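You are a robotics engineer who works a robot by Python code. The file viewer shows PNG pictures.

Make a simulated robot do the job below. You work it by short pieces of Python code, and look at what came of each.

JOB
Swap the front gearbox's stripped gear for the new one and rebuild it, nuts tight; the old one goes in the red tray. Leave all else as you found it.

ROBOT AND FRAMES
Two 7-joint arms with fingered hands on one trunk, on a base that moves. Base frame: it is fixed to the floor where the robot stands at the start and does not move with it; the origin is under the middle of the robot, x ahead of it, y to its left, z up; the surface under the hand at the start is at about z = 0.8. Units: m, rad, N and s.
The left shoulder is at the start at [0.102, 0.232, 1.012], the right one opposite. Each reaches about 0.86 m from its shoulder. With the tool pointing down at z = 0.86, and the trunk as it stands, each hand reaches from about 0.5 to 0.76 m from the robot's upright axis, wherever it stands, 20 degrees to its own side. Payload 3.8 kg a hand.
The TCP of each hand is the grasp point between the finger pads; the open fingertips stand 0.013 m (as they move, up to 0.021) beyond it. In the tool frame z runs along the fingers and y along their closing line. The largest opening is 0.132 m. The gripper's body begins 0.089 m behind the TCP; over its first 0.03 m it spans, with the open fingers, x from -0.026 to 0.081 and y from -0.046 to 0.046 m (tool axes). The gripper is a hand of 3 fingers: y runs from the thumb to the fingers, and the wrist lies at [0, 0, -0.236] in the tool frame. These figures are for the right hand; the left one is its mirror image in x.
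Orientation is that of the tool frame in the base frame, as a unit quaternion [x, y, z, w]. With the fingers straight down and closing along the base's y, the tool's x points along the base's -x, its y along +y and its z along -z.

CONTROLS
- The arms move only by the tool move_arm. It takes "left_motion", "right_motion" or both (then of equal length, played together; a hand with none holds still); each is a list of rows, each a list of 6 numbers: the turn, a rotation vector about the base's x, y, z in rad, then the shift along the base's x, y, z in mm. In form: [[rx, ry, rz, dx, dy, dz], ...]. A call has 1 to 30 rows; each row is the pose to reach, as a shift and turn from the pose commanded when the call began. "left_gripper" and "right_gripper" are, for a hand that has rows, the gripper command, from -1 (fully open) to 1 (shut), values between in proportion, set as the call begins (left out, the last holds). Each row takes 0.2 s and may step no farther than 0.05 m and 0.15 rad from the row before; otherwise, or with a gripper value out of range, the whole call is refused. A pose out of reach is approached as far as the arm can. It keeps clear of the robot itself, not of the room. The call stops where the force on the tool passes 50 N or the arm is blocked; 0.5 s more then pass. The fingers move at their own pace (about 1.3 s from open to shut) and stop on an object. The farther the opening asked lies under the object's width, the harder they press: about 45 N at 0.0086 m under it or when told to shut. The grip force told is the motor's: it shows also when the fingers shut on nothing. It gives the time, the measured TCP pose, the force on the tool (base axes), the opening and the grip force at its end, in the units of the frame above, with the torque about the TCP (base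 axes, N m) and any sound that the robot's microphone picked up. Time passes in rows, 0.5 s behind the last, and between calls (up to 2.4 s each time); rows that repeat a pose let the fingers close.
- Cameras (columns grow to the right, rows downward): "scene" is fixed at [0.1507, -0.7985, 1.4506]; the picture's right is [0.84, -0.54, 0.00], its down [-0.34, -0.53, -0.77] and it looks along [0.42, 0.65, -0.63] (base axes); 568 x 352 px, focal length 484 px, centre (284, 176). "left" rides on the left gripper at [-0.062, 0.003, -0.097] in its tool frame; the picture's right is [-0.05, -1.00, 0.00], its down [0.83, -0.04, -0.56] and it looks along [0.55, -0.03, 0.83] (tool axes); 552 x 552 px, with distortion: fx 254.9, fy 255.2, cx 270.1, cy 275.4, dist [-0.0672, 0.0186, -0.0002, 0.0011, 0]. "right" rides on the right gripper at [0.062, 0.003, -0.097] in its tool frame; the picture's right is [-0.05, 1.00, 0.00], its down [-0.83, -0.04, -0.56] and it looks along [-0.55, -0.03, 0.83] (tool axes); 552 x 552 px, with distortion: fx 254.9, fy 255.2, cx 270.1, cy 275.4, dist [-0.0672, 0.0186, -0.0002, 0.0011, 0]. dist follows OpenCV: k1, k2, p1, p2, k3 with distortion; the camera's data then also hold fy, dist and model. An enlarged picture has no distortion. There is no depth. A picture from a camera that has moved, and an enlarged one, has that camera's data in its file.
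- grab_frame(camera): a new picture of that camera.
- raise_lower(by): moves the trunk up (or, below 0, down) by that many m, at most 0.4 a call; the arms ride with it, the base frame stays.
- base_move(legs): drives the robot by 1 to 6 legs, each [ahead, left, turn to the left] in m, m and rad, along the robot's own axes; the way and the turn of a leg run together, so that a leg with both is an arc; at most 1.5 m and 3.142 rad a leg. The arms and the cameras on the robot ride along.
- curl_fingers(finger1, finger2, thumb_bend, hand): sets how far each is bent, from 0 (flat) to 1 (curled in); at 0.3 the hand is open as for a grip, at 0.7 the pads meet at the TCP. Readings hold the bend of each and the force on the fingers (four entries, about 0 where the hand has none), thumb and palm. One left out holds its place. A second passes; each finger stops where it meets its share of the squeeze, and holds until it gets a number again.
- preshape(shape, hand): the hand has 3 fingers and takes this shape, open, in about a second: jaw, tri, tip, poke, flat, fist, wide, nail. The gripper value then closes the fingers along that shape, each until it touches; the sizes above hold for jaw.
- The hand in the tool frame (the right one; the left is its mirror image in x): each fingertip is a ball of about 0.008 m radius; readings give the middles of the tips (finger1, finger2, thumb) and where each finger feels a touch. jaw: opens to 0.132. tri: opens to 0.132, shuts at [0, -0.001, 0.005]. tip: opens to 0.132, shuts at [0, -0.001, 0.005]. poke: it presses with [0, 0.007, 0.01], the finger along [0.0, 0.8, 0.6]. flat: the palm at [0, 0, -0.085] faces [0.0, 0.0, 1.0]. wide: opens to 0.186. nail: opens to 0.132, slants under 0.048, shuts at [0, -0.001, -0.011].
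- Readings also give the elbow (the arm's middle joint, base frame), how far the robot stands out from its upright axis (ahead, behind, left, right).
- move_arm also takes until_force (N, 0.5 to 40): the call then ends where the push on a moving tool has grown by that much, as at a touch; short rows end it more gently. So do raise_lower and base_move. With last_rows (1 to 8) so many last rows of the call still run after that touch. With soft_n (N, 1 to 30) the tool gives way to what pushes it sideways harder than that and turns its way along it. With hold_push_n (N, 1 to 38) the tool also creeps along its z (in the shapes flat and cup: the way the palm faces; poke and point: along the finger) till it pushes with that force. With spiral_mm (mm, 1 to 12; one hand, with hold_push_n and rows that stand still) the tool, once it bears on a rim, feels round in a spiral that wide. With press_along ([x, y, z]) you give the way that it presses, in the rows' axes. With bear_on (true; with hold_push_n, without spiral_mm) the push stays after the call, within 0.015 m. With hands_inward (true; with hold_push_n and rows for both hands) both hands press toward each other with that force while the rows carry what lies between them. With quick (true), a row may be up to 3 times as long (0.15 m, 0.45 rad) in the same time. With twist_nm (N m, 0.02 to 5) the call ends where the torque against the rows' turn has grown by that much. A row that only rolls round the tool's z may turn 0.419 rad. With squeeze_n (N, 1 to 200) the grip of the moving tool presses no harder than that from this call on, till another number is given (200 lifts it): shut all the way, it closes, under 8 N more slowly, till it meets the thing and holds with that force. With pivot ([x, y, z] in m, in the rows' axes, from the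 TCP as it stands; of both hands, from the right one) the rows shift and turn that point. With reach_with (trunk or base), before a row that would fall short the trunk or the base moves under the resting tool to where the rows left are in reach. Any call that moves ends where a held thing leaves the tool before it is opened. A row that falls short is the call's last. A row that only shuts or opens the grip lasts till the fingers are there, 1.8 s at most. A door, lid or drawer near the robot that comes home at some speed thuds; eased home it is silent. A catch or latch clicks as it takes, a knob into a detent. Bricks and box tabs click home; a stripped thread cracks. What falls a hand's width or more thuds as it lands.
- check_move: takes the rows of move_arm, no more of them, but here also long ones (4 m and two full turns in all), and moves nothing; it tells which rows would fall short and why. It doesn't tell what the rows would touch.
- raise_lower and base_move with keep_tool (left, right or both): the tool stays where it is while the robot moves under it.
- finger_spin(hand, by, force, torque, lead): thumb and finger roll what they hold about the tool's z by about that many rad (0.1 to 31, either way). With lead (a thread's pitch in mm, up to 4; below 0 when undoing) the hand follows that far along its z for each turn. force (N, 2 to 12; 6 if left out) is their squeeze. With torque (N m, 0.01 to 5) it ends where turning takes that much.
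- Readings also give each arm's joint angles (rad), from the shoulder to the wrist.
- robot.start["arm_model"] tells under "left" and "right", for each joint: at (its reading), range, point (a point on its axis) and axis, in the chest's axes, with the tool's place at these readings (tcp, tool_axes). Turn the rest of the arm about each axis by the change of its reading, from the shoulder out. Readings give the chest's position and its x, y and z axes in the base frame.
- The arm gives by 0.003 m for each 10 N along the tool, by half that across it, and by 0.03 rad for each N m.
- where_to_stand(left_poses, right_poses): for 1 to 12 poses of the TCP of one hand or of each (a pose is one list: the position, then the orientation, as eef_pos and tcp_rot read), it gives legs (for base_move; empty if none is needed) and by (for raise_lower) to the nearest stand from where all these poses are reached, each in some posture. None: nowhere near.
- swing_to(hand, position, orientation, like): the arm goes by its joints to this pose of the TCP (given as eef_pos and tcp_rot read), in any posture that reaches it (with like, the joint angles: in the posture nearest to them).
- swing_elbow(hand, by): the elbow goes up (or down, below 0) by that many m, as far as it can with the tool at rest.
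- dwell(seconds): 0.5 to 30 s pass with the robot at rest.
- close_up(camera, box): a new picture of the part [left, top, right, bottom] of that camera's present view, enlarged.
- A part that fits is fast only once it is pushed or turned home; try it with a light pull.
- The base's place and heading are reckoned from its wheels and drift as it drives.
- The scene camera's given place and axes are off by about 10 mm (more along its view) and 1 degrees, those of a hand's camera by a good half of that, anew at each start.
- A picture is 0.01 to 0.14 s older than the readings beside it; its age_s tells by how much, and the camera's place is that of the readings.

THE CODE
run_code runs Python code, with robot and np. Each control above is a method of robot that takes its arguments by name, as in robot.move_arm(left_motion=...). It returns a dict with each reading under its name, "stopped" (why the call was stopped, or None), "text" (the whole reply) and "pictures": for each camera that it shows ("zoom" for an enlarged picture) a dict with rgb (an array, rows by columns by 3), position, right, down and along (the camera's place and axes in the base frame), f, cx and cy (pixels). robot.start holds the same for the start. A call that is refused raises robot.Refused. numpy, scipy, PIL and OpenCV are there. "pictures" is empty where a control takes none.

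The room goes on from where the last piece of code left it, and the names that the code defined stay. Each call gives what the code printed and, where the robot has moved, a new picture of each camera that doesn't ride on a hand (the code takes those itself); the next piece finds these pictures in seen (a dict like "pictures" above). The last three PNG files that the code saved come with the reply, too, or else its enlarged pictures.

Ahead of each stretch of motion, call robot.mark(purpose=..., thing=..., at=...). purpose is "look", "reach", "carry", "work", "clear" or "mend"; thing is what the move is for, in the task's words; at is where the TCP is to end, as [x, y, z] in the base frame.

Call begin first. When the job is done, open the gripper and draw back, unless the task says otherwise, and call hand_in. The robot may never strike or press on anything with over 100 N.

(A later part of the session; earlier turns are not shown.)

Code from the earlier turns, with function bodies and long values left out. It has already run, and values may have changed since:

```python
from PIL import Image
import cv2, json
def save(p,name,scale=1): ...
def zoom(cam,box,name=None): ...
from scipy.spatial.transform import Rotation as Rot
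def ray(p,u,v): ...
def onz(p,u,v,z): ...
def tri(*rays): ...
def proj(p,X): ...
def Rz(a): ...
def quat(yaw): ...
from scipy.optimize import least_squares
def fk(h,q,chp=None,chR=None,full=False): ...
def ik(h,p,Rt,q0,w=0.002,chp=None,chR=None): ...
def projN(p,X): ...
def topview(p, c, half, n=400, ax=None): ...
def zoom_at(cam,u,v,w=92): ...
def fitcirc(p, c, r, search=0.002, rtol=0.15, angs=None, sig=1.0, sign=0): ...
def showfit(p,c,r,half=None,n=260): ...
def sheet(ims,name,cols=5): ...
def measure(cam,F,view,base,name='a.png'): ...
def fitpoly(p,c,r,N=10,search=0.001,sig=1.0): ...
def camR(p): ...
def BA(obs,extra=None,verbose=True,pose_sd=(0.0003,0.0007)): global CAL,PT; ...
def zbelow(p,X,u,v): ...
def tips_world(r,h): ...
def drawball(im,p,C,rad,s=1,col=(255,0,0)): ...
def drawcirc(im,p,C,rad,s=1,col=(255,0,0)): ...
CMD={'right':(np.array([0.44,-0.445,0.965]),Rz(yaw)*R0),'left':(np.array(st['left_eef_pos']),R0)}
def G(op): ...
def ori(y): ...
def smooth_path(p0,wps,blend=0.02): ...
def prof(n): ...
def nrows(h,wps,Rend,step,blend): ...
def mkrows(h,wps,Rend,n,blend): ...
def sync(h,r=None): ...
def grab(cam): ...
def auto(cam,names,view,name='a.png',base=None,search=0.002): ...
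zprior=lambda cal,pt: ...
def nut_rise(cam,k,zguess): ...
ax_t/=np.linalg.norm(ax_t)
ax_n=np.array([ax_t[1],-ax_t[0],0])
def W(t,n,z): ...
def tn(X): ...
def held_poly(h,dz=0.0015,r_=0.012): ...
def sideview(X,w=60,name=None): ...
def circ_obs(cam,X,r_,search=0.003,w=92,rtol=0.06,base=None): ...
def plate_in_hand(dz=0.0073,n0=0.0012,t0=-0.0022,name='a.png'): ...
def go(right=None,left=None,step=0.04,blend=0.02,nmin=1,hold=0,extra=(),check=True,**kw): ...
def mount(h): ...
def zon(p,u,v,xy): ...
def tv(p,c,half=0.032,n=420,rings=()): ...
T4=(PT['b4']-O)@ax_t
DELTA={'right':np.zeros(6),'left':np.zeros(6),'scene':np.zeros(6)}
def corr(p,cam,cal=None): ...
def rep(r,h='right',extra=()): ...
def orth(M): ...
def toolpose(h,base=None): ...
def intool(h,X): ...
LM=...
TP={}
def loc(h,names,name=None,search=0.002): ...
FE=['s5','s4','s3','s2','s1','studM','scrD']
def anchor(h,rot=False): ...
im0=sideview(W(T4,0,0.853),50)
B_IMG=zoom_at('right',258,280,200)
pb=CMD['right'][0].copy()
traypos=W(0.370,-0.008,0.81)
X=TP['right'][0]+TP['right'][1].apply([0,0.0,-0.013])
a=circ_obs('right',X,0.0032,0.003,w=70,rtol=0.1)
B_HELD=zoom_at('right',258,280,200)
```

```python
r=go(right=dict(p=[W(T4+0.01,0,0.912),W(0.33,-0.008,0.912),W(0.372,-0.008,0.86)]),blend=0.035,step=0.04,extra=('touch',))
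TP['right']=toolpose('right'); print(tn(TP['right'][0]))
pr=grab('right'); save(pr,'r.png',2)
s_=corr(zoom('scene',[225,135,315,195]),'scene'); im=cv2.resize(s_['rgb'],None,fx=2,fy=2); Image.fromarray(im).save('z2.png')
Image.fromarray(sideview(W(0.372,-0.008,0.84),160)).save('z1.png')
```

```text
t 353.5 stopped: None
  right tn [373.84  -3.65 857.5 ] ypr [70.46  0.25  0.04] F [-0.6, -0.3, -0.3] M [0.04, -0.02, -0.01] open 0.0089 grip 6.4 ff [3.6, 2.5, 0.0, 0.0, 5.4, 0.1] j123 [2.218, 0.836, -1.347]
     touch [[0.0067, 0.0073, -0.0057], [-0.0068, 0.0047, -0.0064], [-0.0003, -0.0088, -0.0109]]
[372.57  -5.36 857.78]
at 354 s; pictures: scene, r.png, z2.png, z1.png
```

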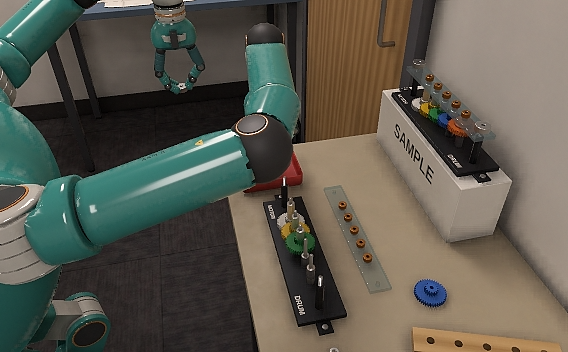

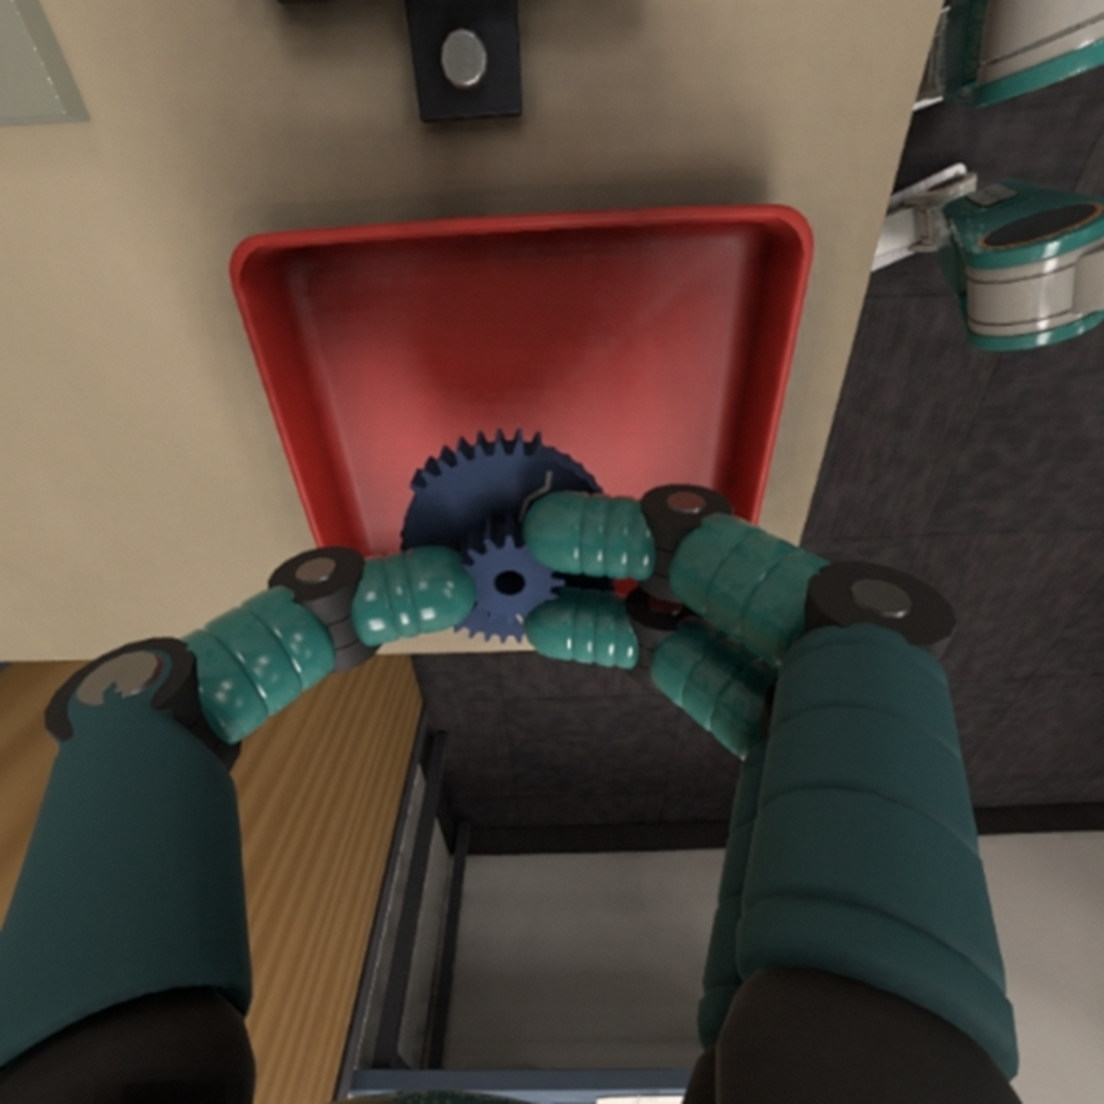

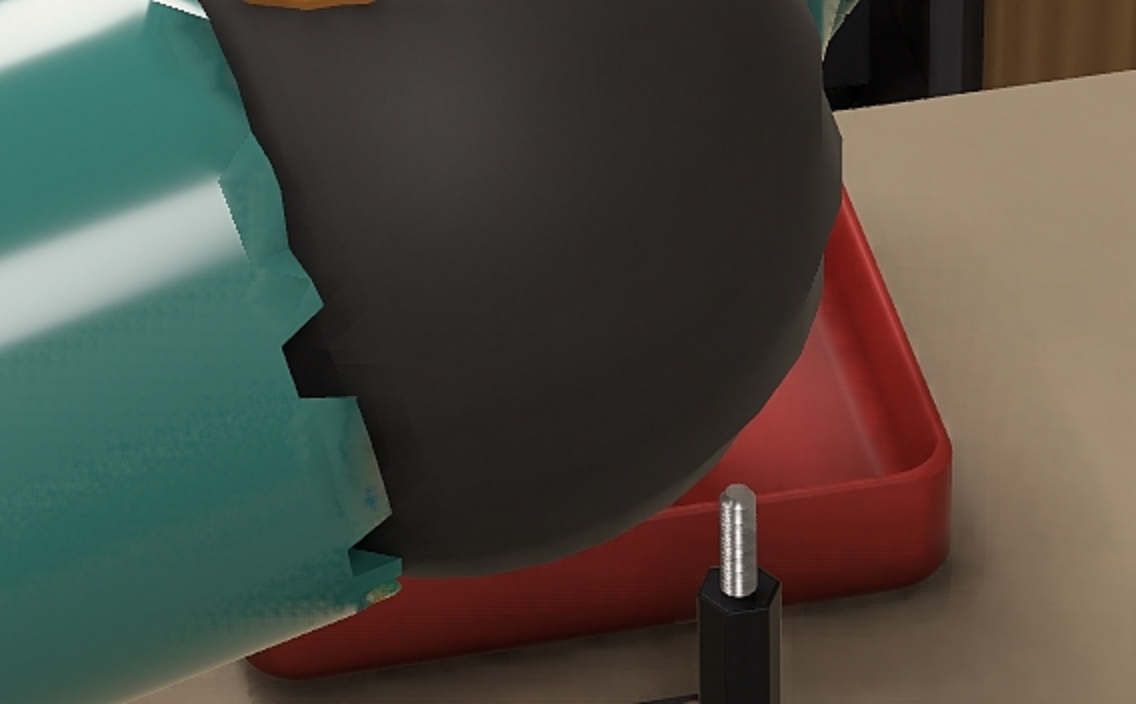

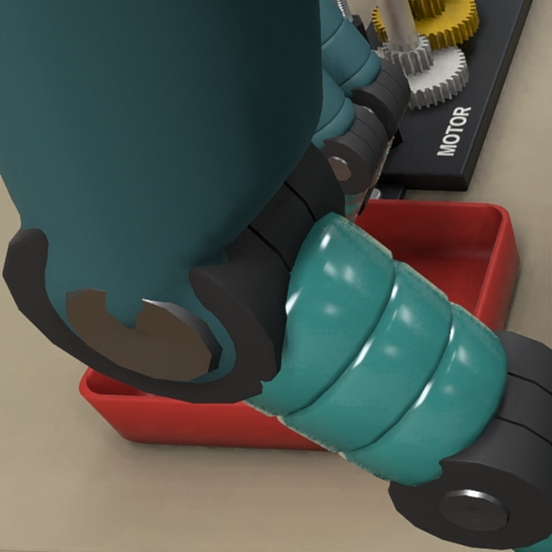

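```python
b=corr(pr,'right')
X,e=tri(ray(b,241/2,250/2),ray(s_,940/2,462/2)); print(tn(X),e); zr=X[2]
for uv in ((242,275),(328,545),(798,250),(750,515),(300,245),(700,222)): print(uv,tn(onz(b,uv[0]/2,uv[1]/2,zr)))
Rm=TP['right'][1]
for nm,uv,zt in (('thumb knuckle outer',(272,585),-0.018),('finger knuckle outer',(730,505),-0.018)):
    print(nm,intool('right',onz(b,uv[0]/2,uv[1]/2,TP['right'][0][2]-zt)))
```

```text
[311.54  51.15 829.64] [0.000592797157333344, 0.0005927971573331484]
(242, 275) [316.25  51.94 829.64]
(328, 545) [387.45  51.4  829.64]
(798, 250) [317.18 -69.57 829.64]
(750, 515) [382.87 -70.4  829.64]
(300, 245) [311.44  37.26 829.64]
(700, 222) [311.44 -47.7  829.64]
thumb knuckle outer [  5.48 -46.13 -18.1 ]
finger knuckle outer [ 19.05  40.31 -17.79]
at 354 s; pictures: none, as the robot has not moved
```

```python
anchor('right')
traypos=W(0.359,-0.012,0.809)
robot.mark(purpose='carry',thing='stripped blue gear',at=list(traypos))
r=go(right=dict(p=[W(0.359,-0.012,0.845),W(0.359,-0.012,0.817)]),step=0.015)
r=go(right=dict(p=[W(0.359,-0.012,0.802)]),step=0.003,until_force=2,extra=('touch',))
pt_=CMD['right'][0].copy()
robot.mark(purpose='clear',thing='stripped blue gear',at=list(pt_+[0,0,0.09]))
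r=go(right=dict(p=[pt_+[0,0,0.001]],op=0.026),check=False,extra=('touch',))
save(grab('right'),'r.png',1)
```

```text
t 354.9 stopped: None
  right tn [358.21 -11.79 816.8 ] ypr [70.62  0.07 -0.09] F [0.6, 0.3, 0.2] M [0.01, 0.01, -0.02] open 0.0089 grip 6.4 ff [3.6, 2.5, 0.0, 0.0, 5.4, 0.1] j123 [2.147, 0.881, -1.367]
t 356.6 stopped: stopped in row 6 (right hand): the force on the tool changed by as much as was asked; the commanded pose now lies on the row's line, as far along as the tool got
  right tn [358.43 -13.25 809.1 ] ypr [70.62  0.07 -0.09] F [-0.7, 0.0, -0.1] M [0.0, 0.03, 0.03] open 0.009 grip 6.0 ff [3.7, 3.4, 0.0, 0.1, 7.4, 0.0] j123 [2.133, 0.878, -1.37]
     touch [[0.0072, 0.0067, -0.0043], [-0.0074, 0.0046, -0.0045], [-0.0007, -0.0095, -0.009]]
t 357.3 stopped: None
  right tn [359.33 -12.51 811.  ] ypr [70.62  0.07 -0.09] F [0.3, -0.1, -0.1] M [0.01, -0.01, -0.02] open 0.0117 grip 0.1 ff [0.0, 0.0, 0.1, 0.0, 0.0, 0.0] j123 [2.133, 0.88, -1.368]
     touch None
at 357 s; pictures: scene, r.png
```

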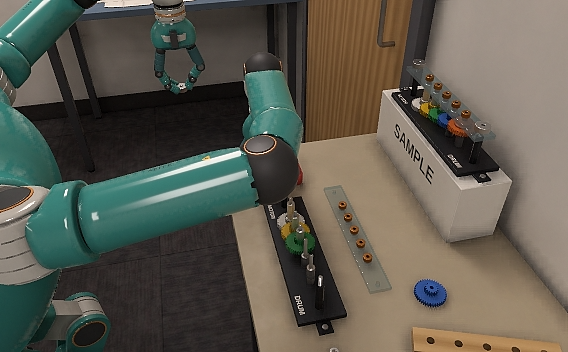

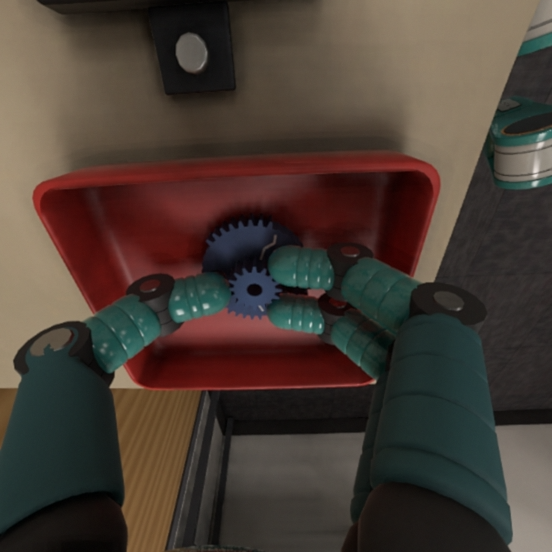

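```python
im0=grab('right')['rgb']
tnew=tn(PT['new'])/1000; print(tnew)
LM['new']=(PT['new'],0.0032)
gN=W(tnew[0],tnew[1]+0.0008,0.806)
robot.mark(purpose='reach',thing='new blue gear',at=list(gN))
pt_=CMD['right'][0].copy()
r=go(right=dict(p=[pt_+[0,0,0.095],W(0.06,0.15,0.905),W(tnew[0],tnew[1],0.87),W(tnew[0],tnew[1],0.828)],op=0.027),blend=0.04,step=0.045,extra=('fingertips',))
loc('right',['new','h1','h2','scrD','studD'],'a.png')
sheet([im0,grab('right')['rgb']],'b.png',2)
```

```text
[-0.0114  0.1874  0.8192]
t 361.2 stopped: None
  right tn [-11.47 186.96 828.8 ] ypr [70.62  0.09  0.07] F [0.2, -0.5, -1.2] M [0.01, 0.01, -0.04] open 0.0258 grip 0.1 ff [0.1, 0.0, 0.0, 0.1, 0.0, 0.0] j123 [1.946, 1.356, -1.293]
     fingertips [[0.012, 0.0201, -0.0111], [-0.0112, 0.0207, -0.0107], [-0.0005, -0.0233, -0.0118]]
right loc: tool tn [-11.35 185.88 828.24] ypr [70.62  0.08  0.26] cmd [-11.38 187.45 828.  ] delta [ 0.3  0.3  0.  -0.3  0.3 -0. ] res {'new': 0.01}
at 361 s; pictures: scene, a.png, b.png
```

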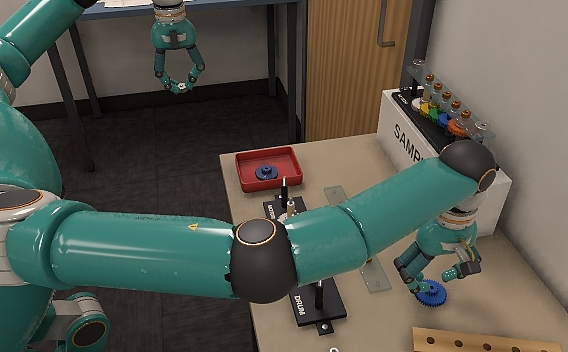

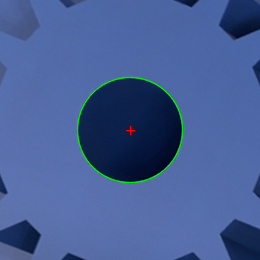

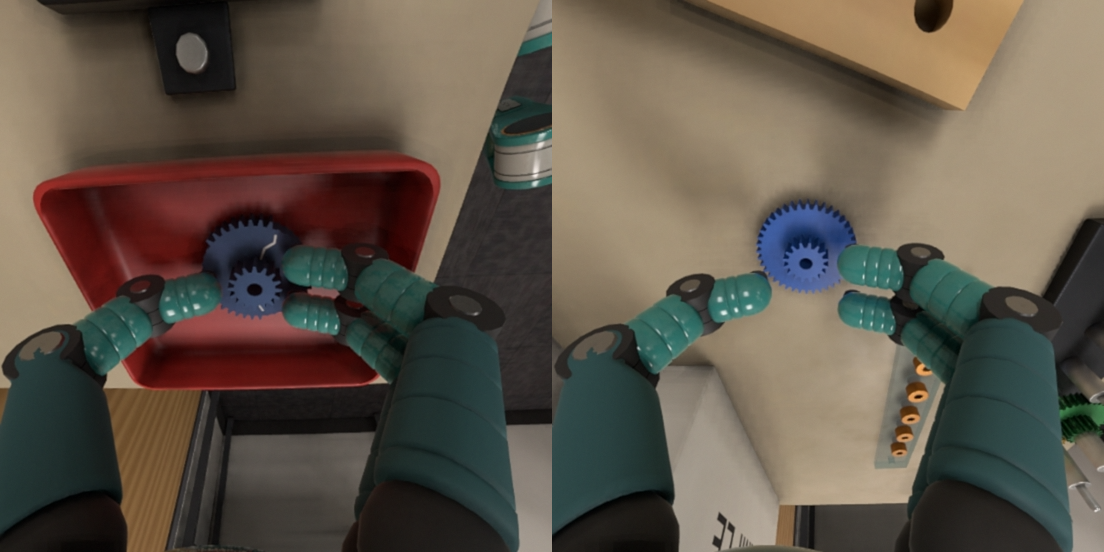

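```python
anchor('right')
r=go(right=dict(p=[W(tnew[0],tnew[1]+0.0006,0.812)]),step=0.01)
loc('right',['new']); anchor('right')
r=go(right=dict(p=[W(tnew[0],tnew[1]+0.0006,0.803)]),step=0.003,until_force=2,extra=('touch',),check=False)
pb=CMD['right'][0].copy()
r=go(right=dict(p=[pb],op=0.0),squeeze_n=6,hold_push_n=2,extra=('fingertips','touch'),check=False,hold=2)
TP['right']=toolpose('right'); print(tn(TP['right'][0]))
a=circ_obs('right',PT['new'],0.0032,0.003,w=70,rtol=0.1); print('gear bore',tn(a['c']),a['r'],intool('right',a['c']))
z2=zoom_at('scene',430,288,70)
sheet([z2['rgb'],zoom_at('right',258,280,200)['rgb']],'b.png',3)
```

```text
t 362.0 stopped: None
  right tn [-10.34 189.53 813.5 ] ypr [70.62  0.09  0.07] F [0.3, -0.1, -0.5] M [0.0, 0.03, -0.04] open 0.0258 grip 0.0 ff [0.1, 0.0, 0.1, 0.0, 0.1, 0.0] j123 [1.918, 1.337, -1.293]
right loc: tool tn [-11.31 189.21 813.26] ypr [70.54  0.09  0.19] cmd [-11.38 188.05 812.  ] delta [-0.1 -0.2  0.   0.2 -0.1  0. ] res {'new': 0.01}
t 363.5 stopped: stopped in row 5 (right hand): the force on the tool changed by as much as was asked; the commanded pose now lies on the row's line, as far along as the tool got
  right tn [-10.14 190.09 805.5 ] ypr [70.62  0.09  0.07] F [1.2, 0.4, 1.0] M [0.01, -0.05, -0.01] open 0.0269 grip 0.1 ff [0.1, 0.0, 0.1, 0.0, 0.4, 0.0] j123 [1.902, 1.34, -1.293]
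     touch [None, None, [0.0003, -0.0223, -0.0032]]
t 365.0 stopped: None
  right tn [-11.27 189.33 804.9 ] ypr [70.62  0.09  0.07] F [0.1, 0.3, 2.0] M [0.02, 0.05, -0.01] open 0.0103 grip 5.0 ff [4.1, 2.2, 0.1, 0.1, 3.8, 0.0] j123 [1.901, 1.337, -1.293]
     fingertips [[0.0119, 0.0116, -0.0113], [-0.0119, 0.0115, -0.0106], [0.0003, -0.0164, -0.012]]
     touch [[0.0086, 0.0092, -0.0048], [-0.0085, 0.0067, -0.0055], [0.001, -0.0089, -0.0115]]
[-12.42 188.59 803.96]
gear bore [-13.31 188.89 819.24] 0.0032108548538683913 [  0.92  -0.24 -15.28]
at 365 s; pictures: scene, b.png
```

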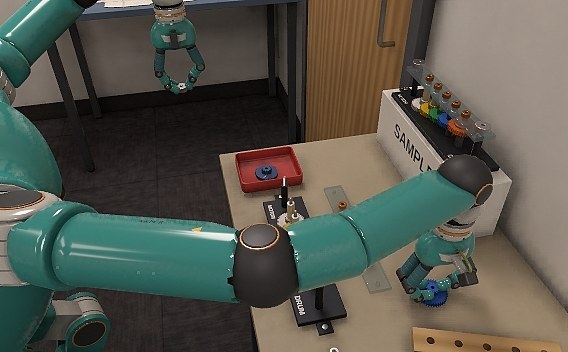

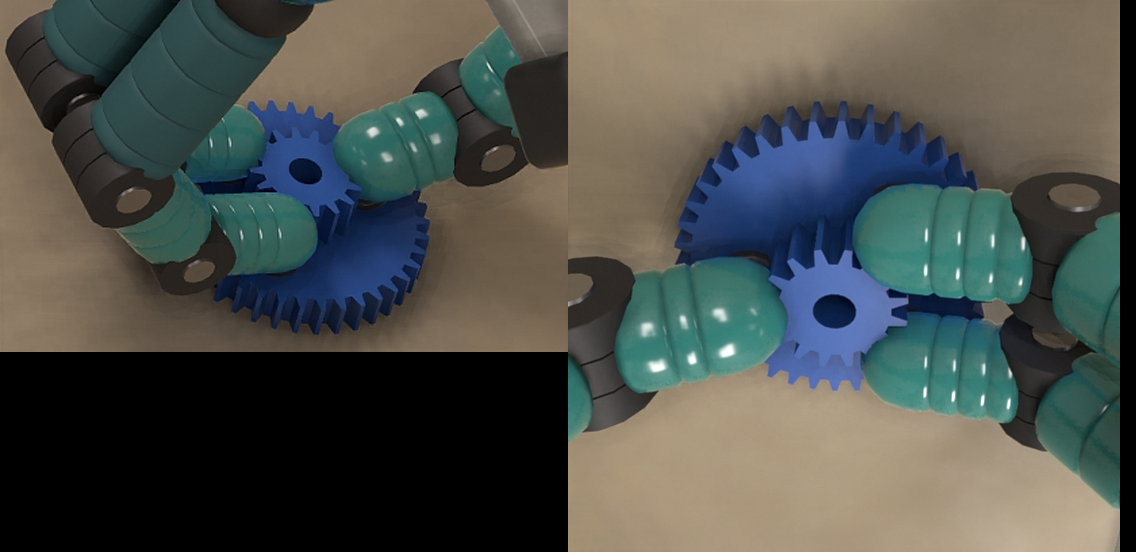

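```python
anchor('right'); pb=CMD['right'][0].copy()
robot.mark(purpose='carry',thing='new blue gear',at=list(W(T4,0,0.8424)))
r=go(right=dict(p=[pb+[0,0,0.016]]),step=0.008,extra=('touch',))
r=go(right=dict(p=[pb+[0,0,0.097],W(T4,0.0,0.903),W(T4,0.0,0.890)]),blend=0.04,step=0.035,extra=('fingertips','touch'))
loc('right',['s2','s1','studM','studD','scrD','s5'],'a.png')
X=TP['right'][0]+TP['right'][1].apply([0,0.0,-0.0135]); a=circ_obs('right',X,0.0032,0.003,w=70,rtol=0.1); print('gear bore',tn(a['c']),a['r'],intool('right',a['c']))
sideview(W(T4,0,0.885),55,'z1.png'); save(zoom_at('right',258,270,220),'z2.png',2); save(zoom('scene',[275,200,345,280]),'z3.png',2)
```

```text
t 365.8 stopped: None
  right tn [ -9.77 189.96 820.1 ] ypr [70.62  0.09  0.07] F [0.2, -0.8, -0.8] M [0.0, -0.01, -0.02] open 0.0091 grip 6.1 ff [2.5, 2.6, 0.1, 0.0, 4.9, 0.0] j123 [1.93, 1.34, -1.288]
     touch [[0.0069, 0.0066, -0.0065], [-0.0072, 0.006, -0.007], [0.0016, -0.0089, -0.0107]]
t 368.6 stopped: None
  right tn [ 89.09   1.44 890.9 ] ypr [70.62  0.09  0.07] F [0.2, 0.4, -0.3] M [-0.02, 0.02, -0.01] open 0.0091 grip 6.3 ff [2.4, 2.6, 0.1, 0.0, 4.8, 0.0] j123 [2.025, 1.651, -1.197]
     fingertips [[0.0119, 0.0116, -0.0113], [-0.0127, 0.0107, -0.0112], [-0.0002, -0.0148, -0.0126]]
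     touch [[0.0066, 0.007, -0.0067], [-0.0078, 0.0058, -0.0068], [0.0006, -0.0091, -0.011]]
right loc: tool tn [ 88.66   0.44 891.61] ypr [70.38  0.14  0.19] cmd [ 86.91   0.   890.  ] delta [ 1.1  1.  -0.8 -0.6 -0.1  2.8] res {'s2': 0.1, 's1': 0.49, 'studM': 1.59, 'studD': 0.02, 's5': 0.04}
gear bore [ 88.94   0.64 905.11] 0.003257487201098682 [ -0.25  -0.15 -13.5 ]
at 369 s; pictures: scene, z1.png, z2.png, z3.png
```

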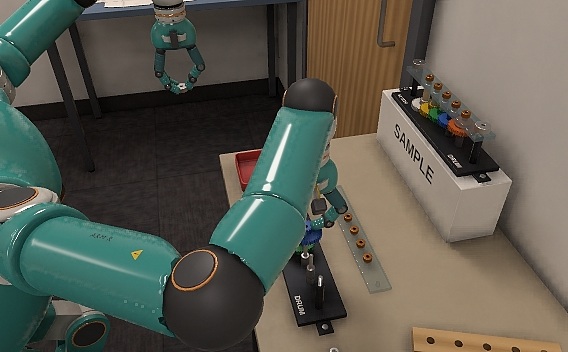

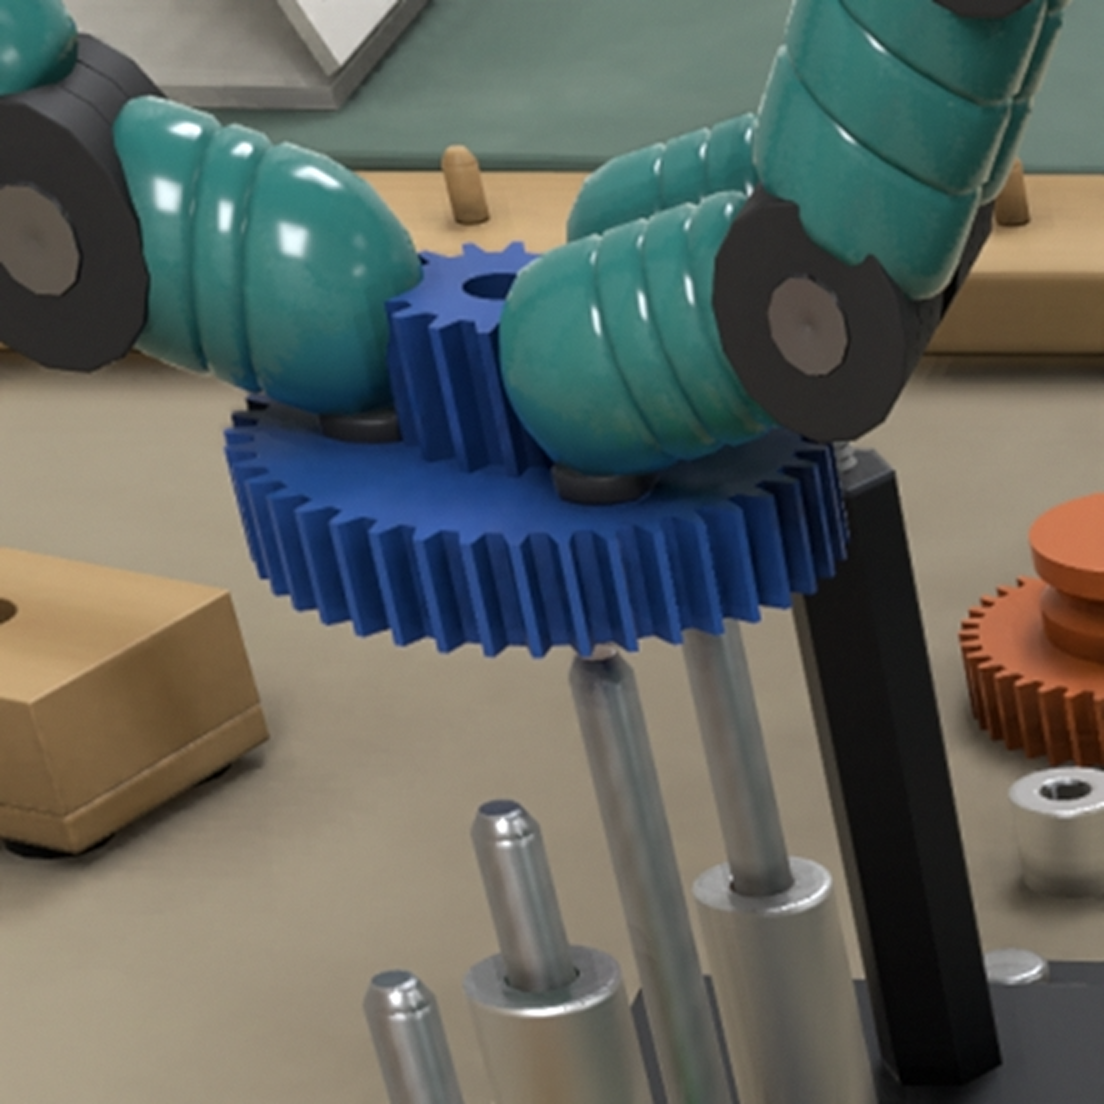

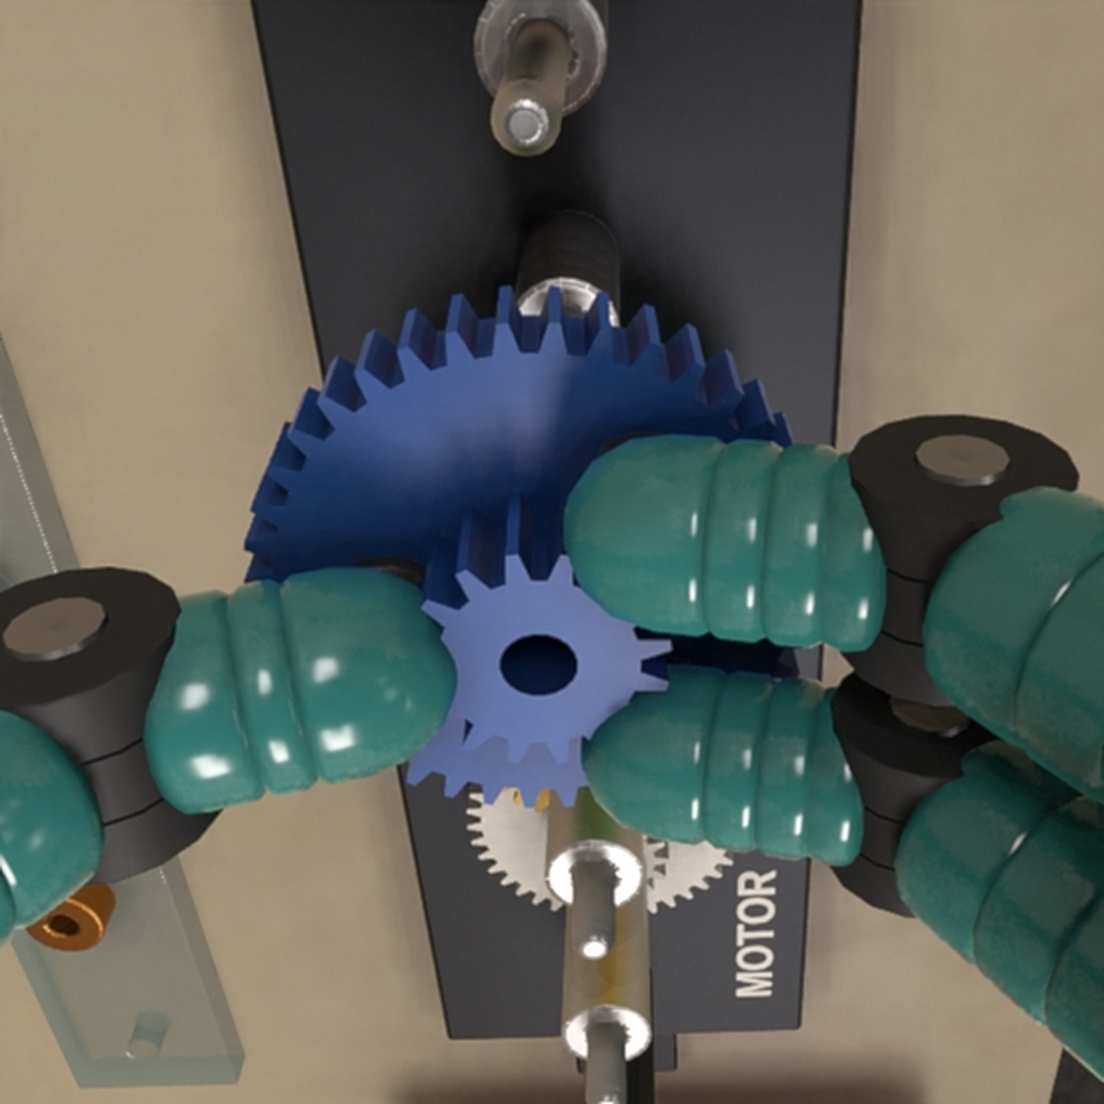

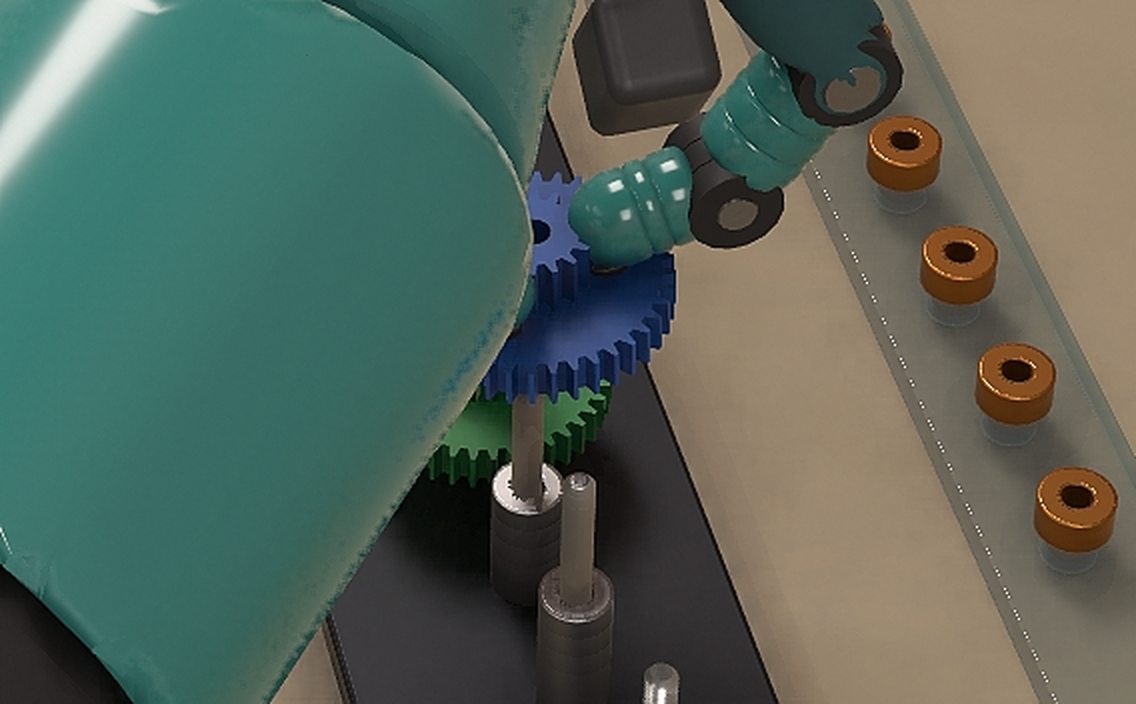

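```python
loc('left',['s1','s2','s3','studM','scrD'],'a.png',search=0.004)
loc('right',['s2','s1','studD','s5'])
def tooth_outline(N,m=0.00125,per=3):
    rp=N*m/2; ra=rp+m; rf=rp-1.25*m; wt=0.00035; wr=0.00115   # half widths at tip and root
    P_=[];Nn=[]
    for k in range(N):
        a=2*np.pi*k/N; er=np.array([np.cos(a),np.sin(a)]); et=np.array([-er[1],er[0]])
        P_.append(er*ra); Nn.append(er)
        for s in (1,-1):
            A=er*ra+s*et*wt; B=er*rf+s*et*wr; d=(B-A)/np.linalg.norm(B-A); nn=np.array([d[1],-d[0]])*s
            for u in (0.15,0.45,0.75): P_.append(A+(B-A)*u); Nn.append(nn)
        a2=a+np.pi/N; e2=np.array([np.cos(a2),np.sin(a2)]); P_.append(e2*rf); Nn.append(e2)
    return np.array(P_),np.array(Nn)
def ring(r_,n=48):
    a=np.linspace(0,2*np.pi,n,endpoint=False); D=np.c_[np.cos(a),np.sin(a)]; return D*r_,D
B3=np.c_[ax_t,-ax_n,[0,0,1]]   # table axes: x=t, y=-n, z=up
def lift(PN,z,ph=0):
    c,s=np.cos(ph),np.sin(ph); M=np.array([[c,s],[-s,c]]); return np.c_[PN[0]@M,np.full(len(PN[0]),z)],np.c_[PN[1]@M,np.zeros(len(PN[0]))]
W40,P16=tooth_outline(40),tooth_outline(16)
def model_blue(ph,ps):
    parts=[lift(W40,0.008,ph),lift(W40,0.0,ph),lift(P16,0.018,ps),lift(ring(0.00325),0.018)]
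    return np.vstack([p[0] for p in parts]),np.vstack([p[1] for p in parts]),np.concatenate([np.full(len(p[0]),i) for i,p in enumerate(parts)])
def pose_pts(x,Pm):  # x: t,n,z (mm), tilt about t, tilt about -n (deg)
    Rm=B3@Rot.from_rotvec(np.radians([x[3],x[4],0])).as_matrix(); return W(x[0]/1000,x[1]/1000,x[2]/1000)+Pm@Rm.T,Rm
zr_=corr(zoom_at('right',258,270,220),'right')
topw=[(652,340),(605,326),(555,322),(503,323),(453,332),(406,347),(362,368),(325,395),(293,428)]
botw=[(650,306),(604,294),(555,288),(506,287),(459,295),(414,310),(374,331),(338,358),(309,391)]
far=[(411,783),(449,796),(489,804),(530,806),(569,805)]
pin=[(565,557),(513,557),(462,573),(425,604),(670,647),(667,685),(469,748),(509,761),(552,762)]
def res(x):
    r=[]
    for pts,z_,rad,N,ph in ((topw+far,0.008,0.02625,40,x[5]),(botw,0,0.02625,40,x[5]),(pin,0.018,0.01125,16,x[6])):
        a=np.radians(ph)+np.arange(N)*2*np.pi/N; uv=projN(zr_,pose_pts(x,np.c_[rad*np.cos(a),rad*np.sin(a),np.full(N,z_)])[0])
        for q in pts:
            d=uv-(np.array(q)/2-0.25); r+=list(d[np.argmin((d**2).sum(1))])
    r+=list(3*(projN(zr_,pose_pts(x,np.array([[0,0,0.018]]))[0])[0]-(np.array([539,664])/2-0.25)))
    return np.array(r)
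best=min((least_squares(res,[88.9,0,887,0,0,ph,ps],loss='soft_l1') for ph in (0,3,6) for ps in (0,7,14)),key=lambda s:s.cost); xb=best.x; print(xb,np.sqrt((best.fun**2).mean()))
def overlay(p,X,s=2,rot=False,col=(255,255,0)):
    im=cv2.resize(p['rgb'],None,fx=s,fy=s,interpolation=cv2.INTER_CUBIC)
    for uv in (projN(p,X)+0.5)*s-0.5: cv2.circle(im,(int(uv[0]*16),int(uv[1]*16)),16,col,-1,cv2.LINE_AA,4)
    return cv2.rotate(im,cv2.ROTATE_180) if rot else im
Pm,Nm,idx=model_blue(np.radians(xb[5]),np.radians(xb[6])); X=pose_pts(xb,Pm)[0]
u,v=proj(corr(grab('left'),'left'),W(T4,0,0.89)); zl_=corr(zoom_at('left',u,v,45),'left')
Image.fromarray(overlay(zr_,X)).save('z1.png'); Image.fromarray(overlay(zl_,X,rot=True)).save('z2.png')
```

```text
left loc: tool tn [ 531.17 -165.07  951.21] ypr [70.47 -0.33 -0.07] cmd [ 530.75 -165.59  950.  ] delta [ 0.7  3.4 -0.1  4.7  6.1  1.9] res {'s1': 0.5, 's2': 0.15, 's3': 1.41, 'studM': 0.17, 'scrD': 0.08}
right loc: tool tn [ 88.65   0.31 891.61] ypr [70.5   0.13  0.13] cmd [ 86.91   0.   890.  ] delta [ 1.2  0.9 -0.8 -0.7  0.1  0.6] res {'s2': 0.19, 's1': 0.16, 'studD': 0.08, 's5': 0.08}
[ 89.3941   1.1852 886.2264  -1.8428   0.0916   1.9301   6.0035] 1.0860179940395953
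at 369 s; pictures: a.png, z1.png, z2.png
```

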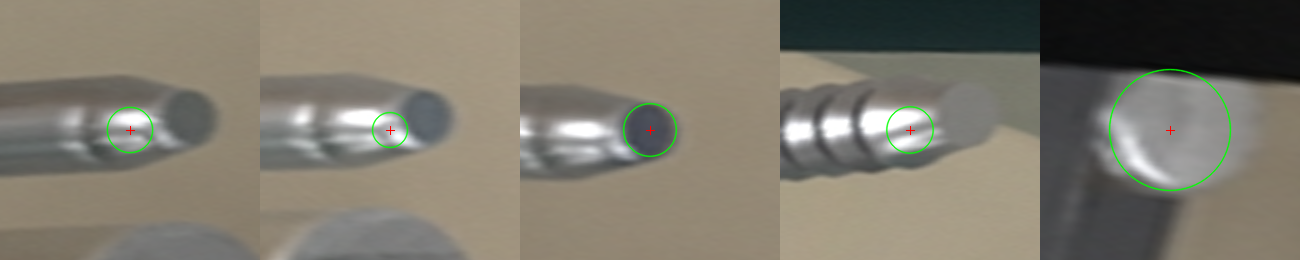

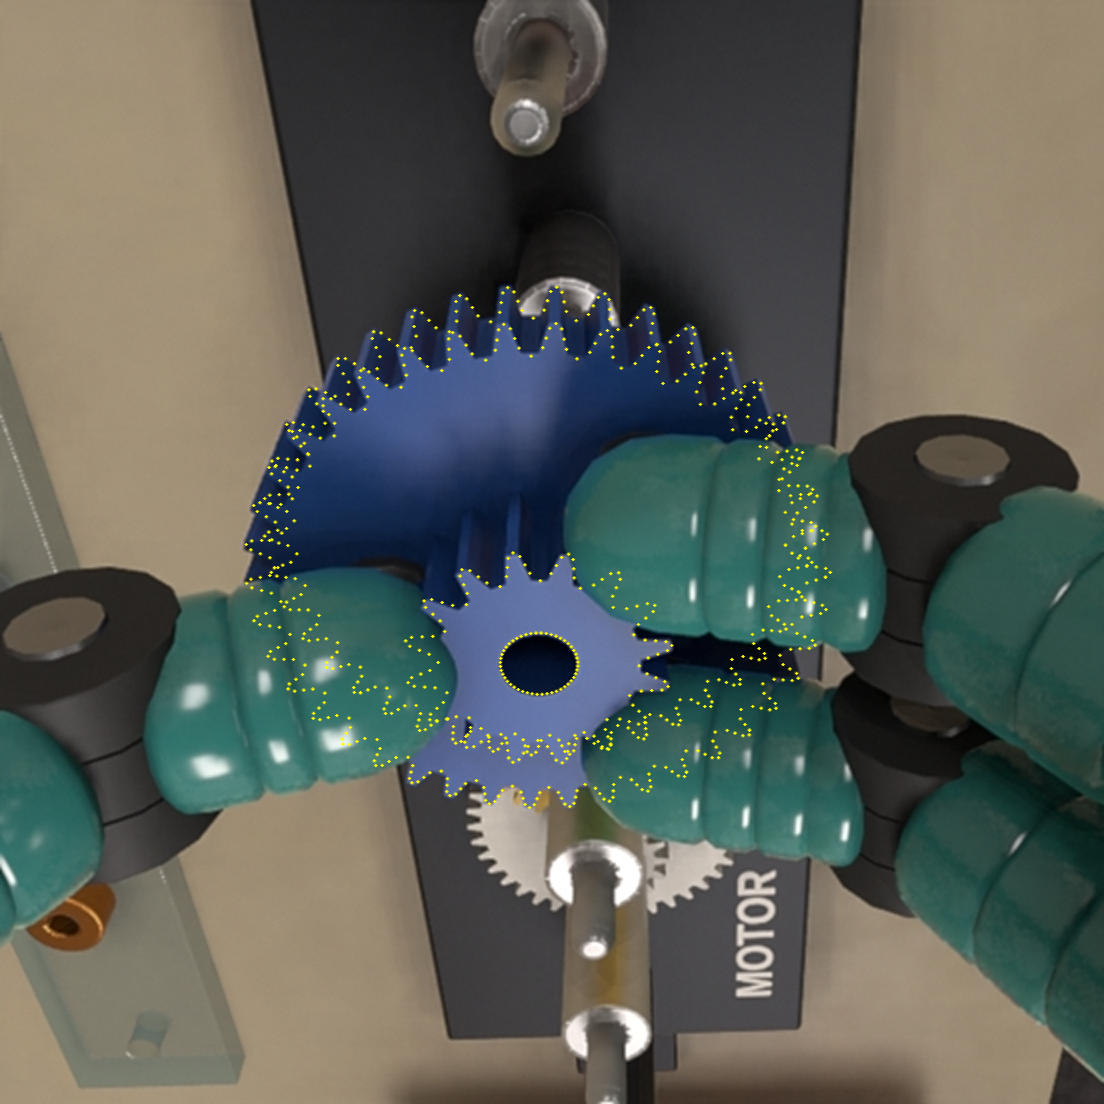

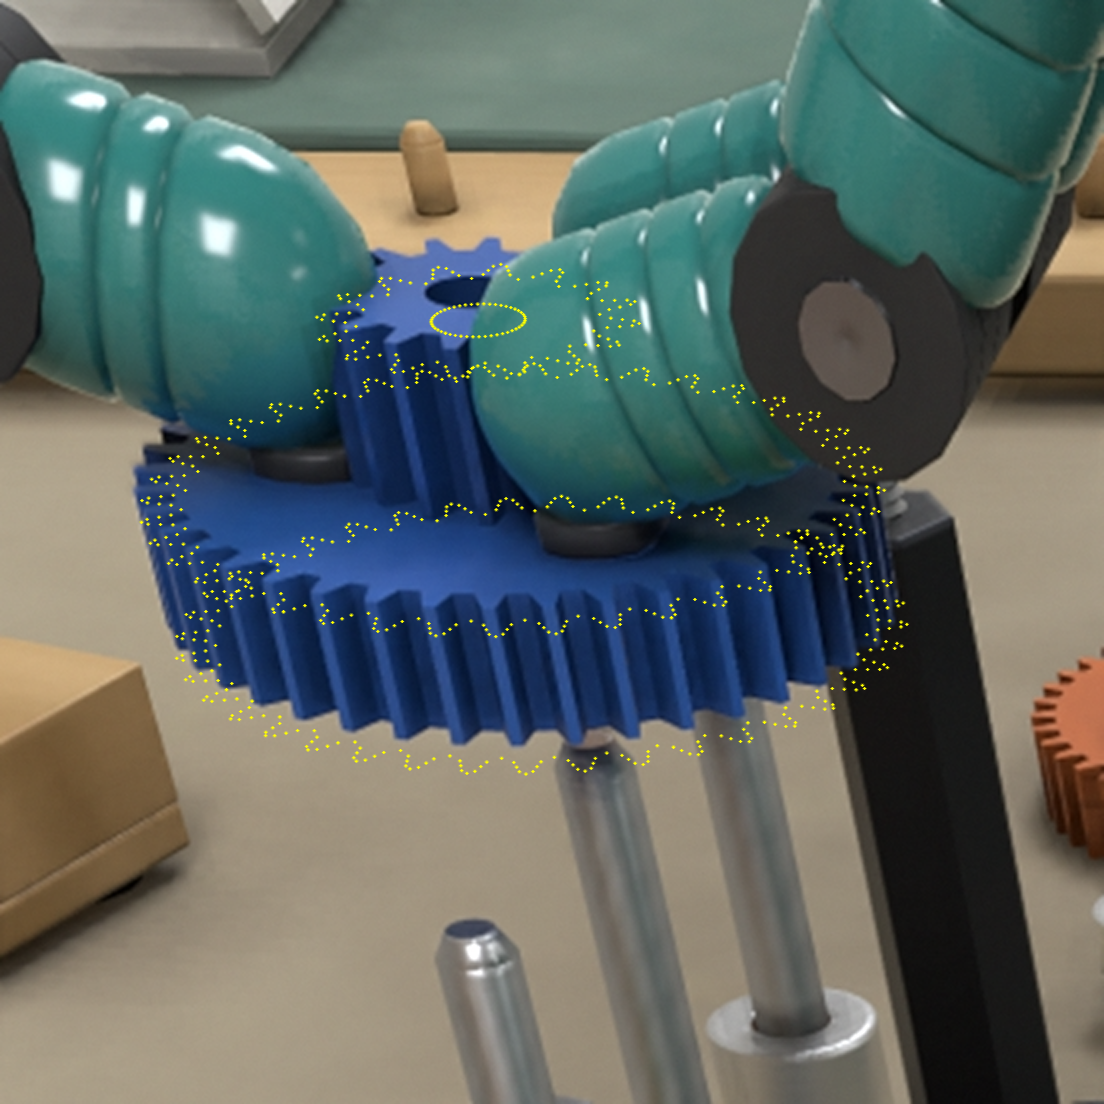

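```python
DELTA['left']=np.zeros(6)
u,v=proj(corr(grab('left'),'left'),W(0.135,0,0.858)); zl_raw=zoom_at('left',u,v,62); zl_=corr(zl_raw,'left')
X=np.array([LM[k][0] for k in ('s1','s2','s3','s4','s5')])
Image.fromarray(overlay(zl_,X,rot=True,col=(255,0,0))).save('z1.png'); print(1103-((projN(zl_,X)+0.5)*2-0.5))
u,v=proj(corr(grab('left'),'left'),W(0.122,0,0.842)); zg_raw=zoom_at('left',u,v,32)
Image.fromarray(overlay(corr(zg_raw,'left'),X,rot=True)).save('z2.png')
```

```text
[[326.9092 586.652 ]
 [433.0852 416.071 ]
 [528.8995 262.1369]
 [615.7983 122.5264]
 [694.9706  -4.6709]]
at 369 s; pictures: z1.png, z2.png
```

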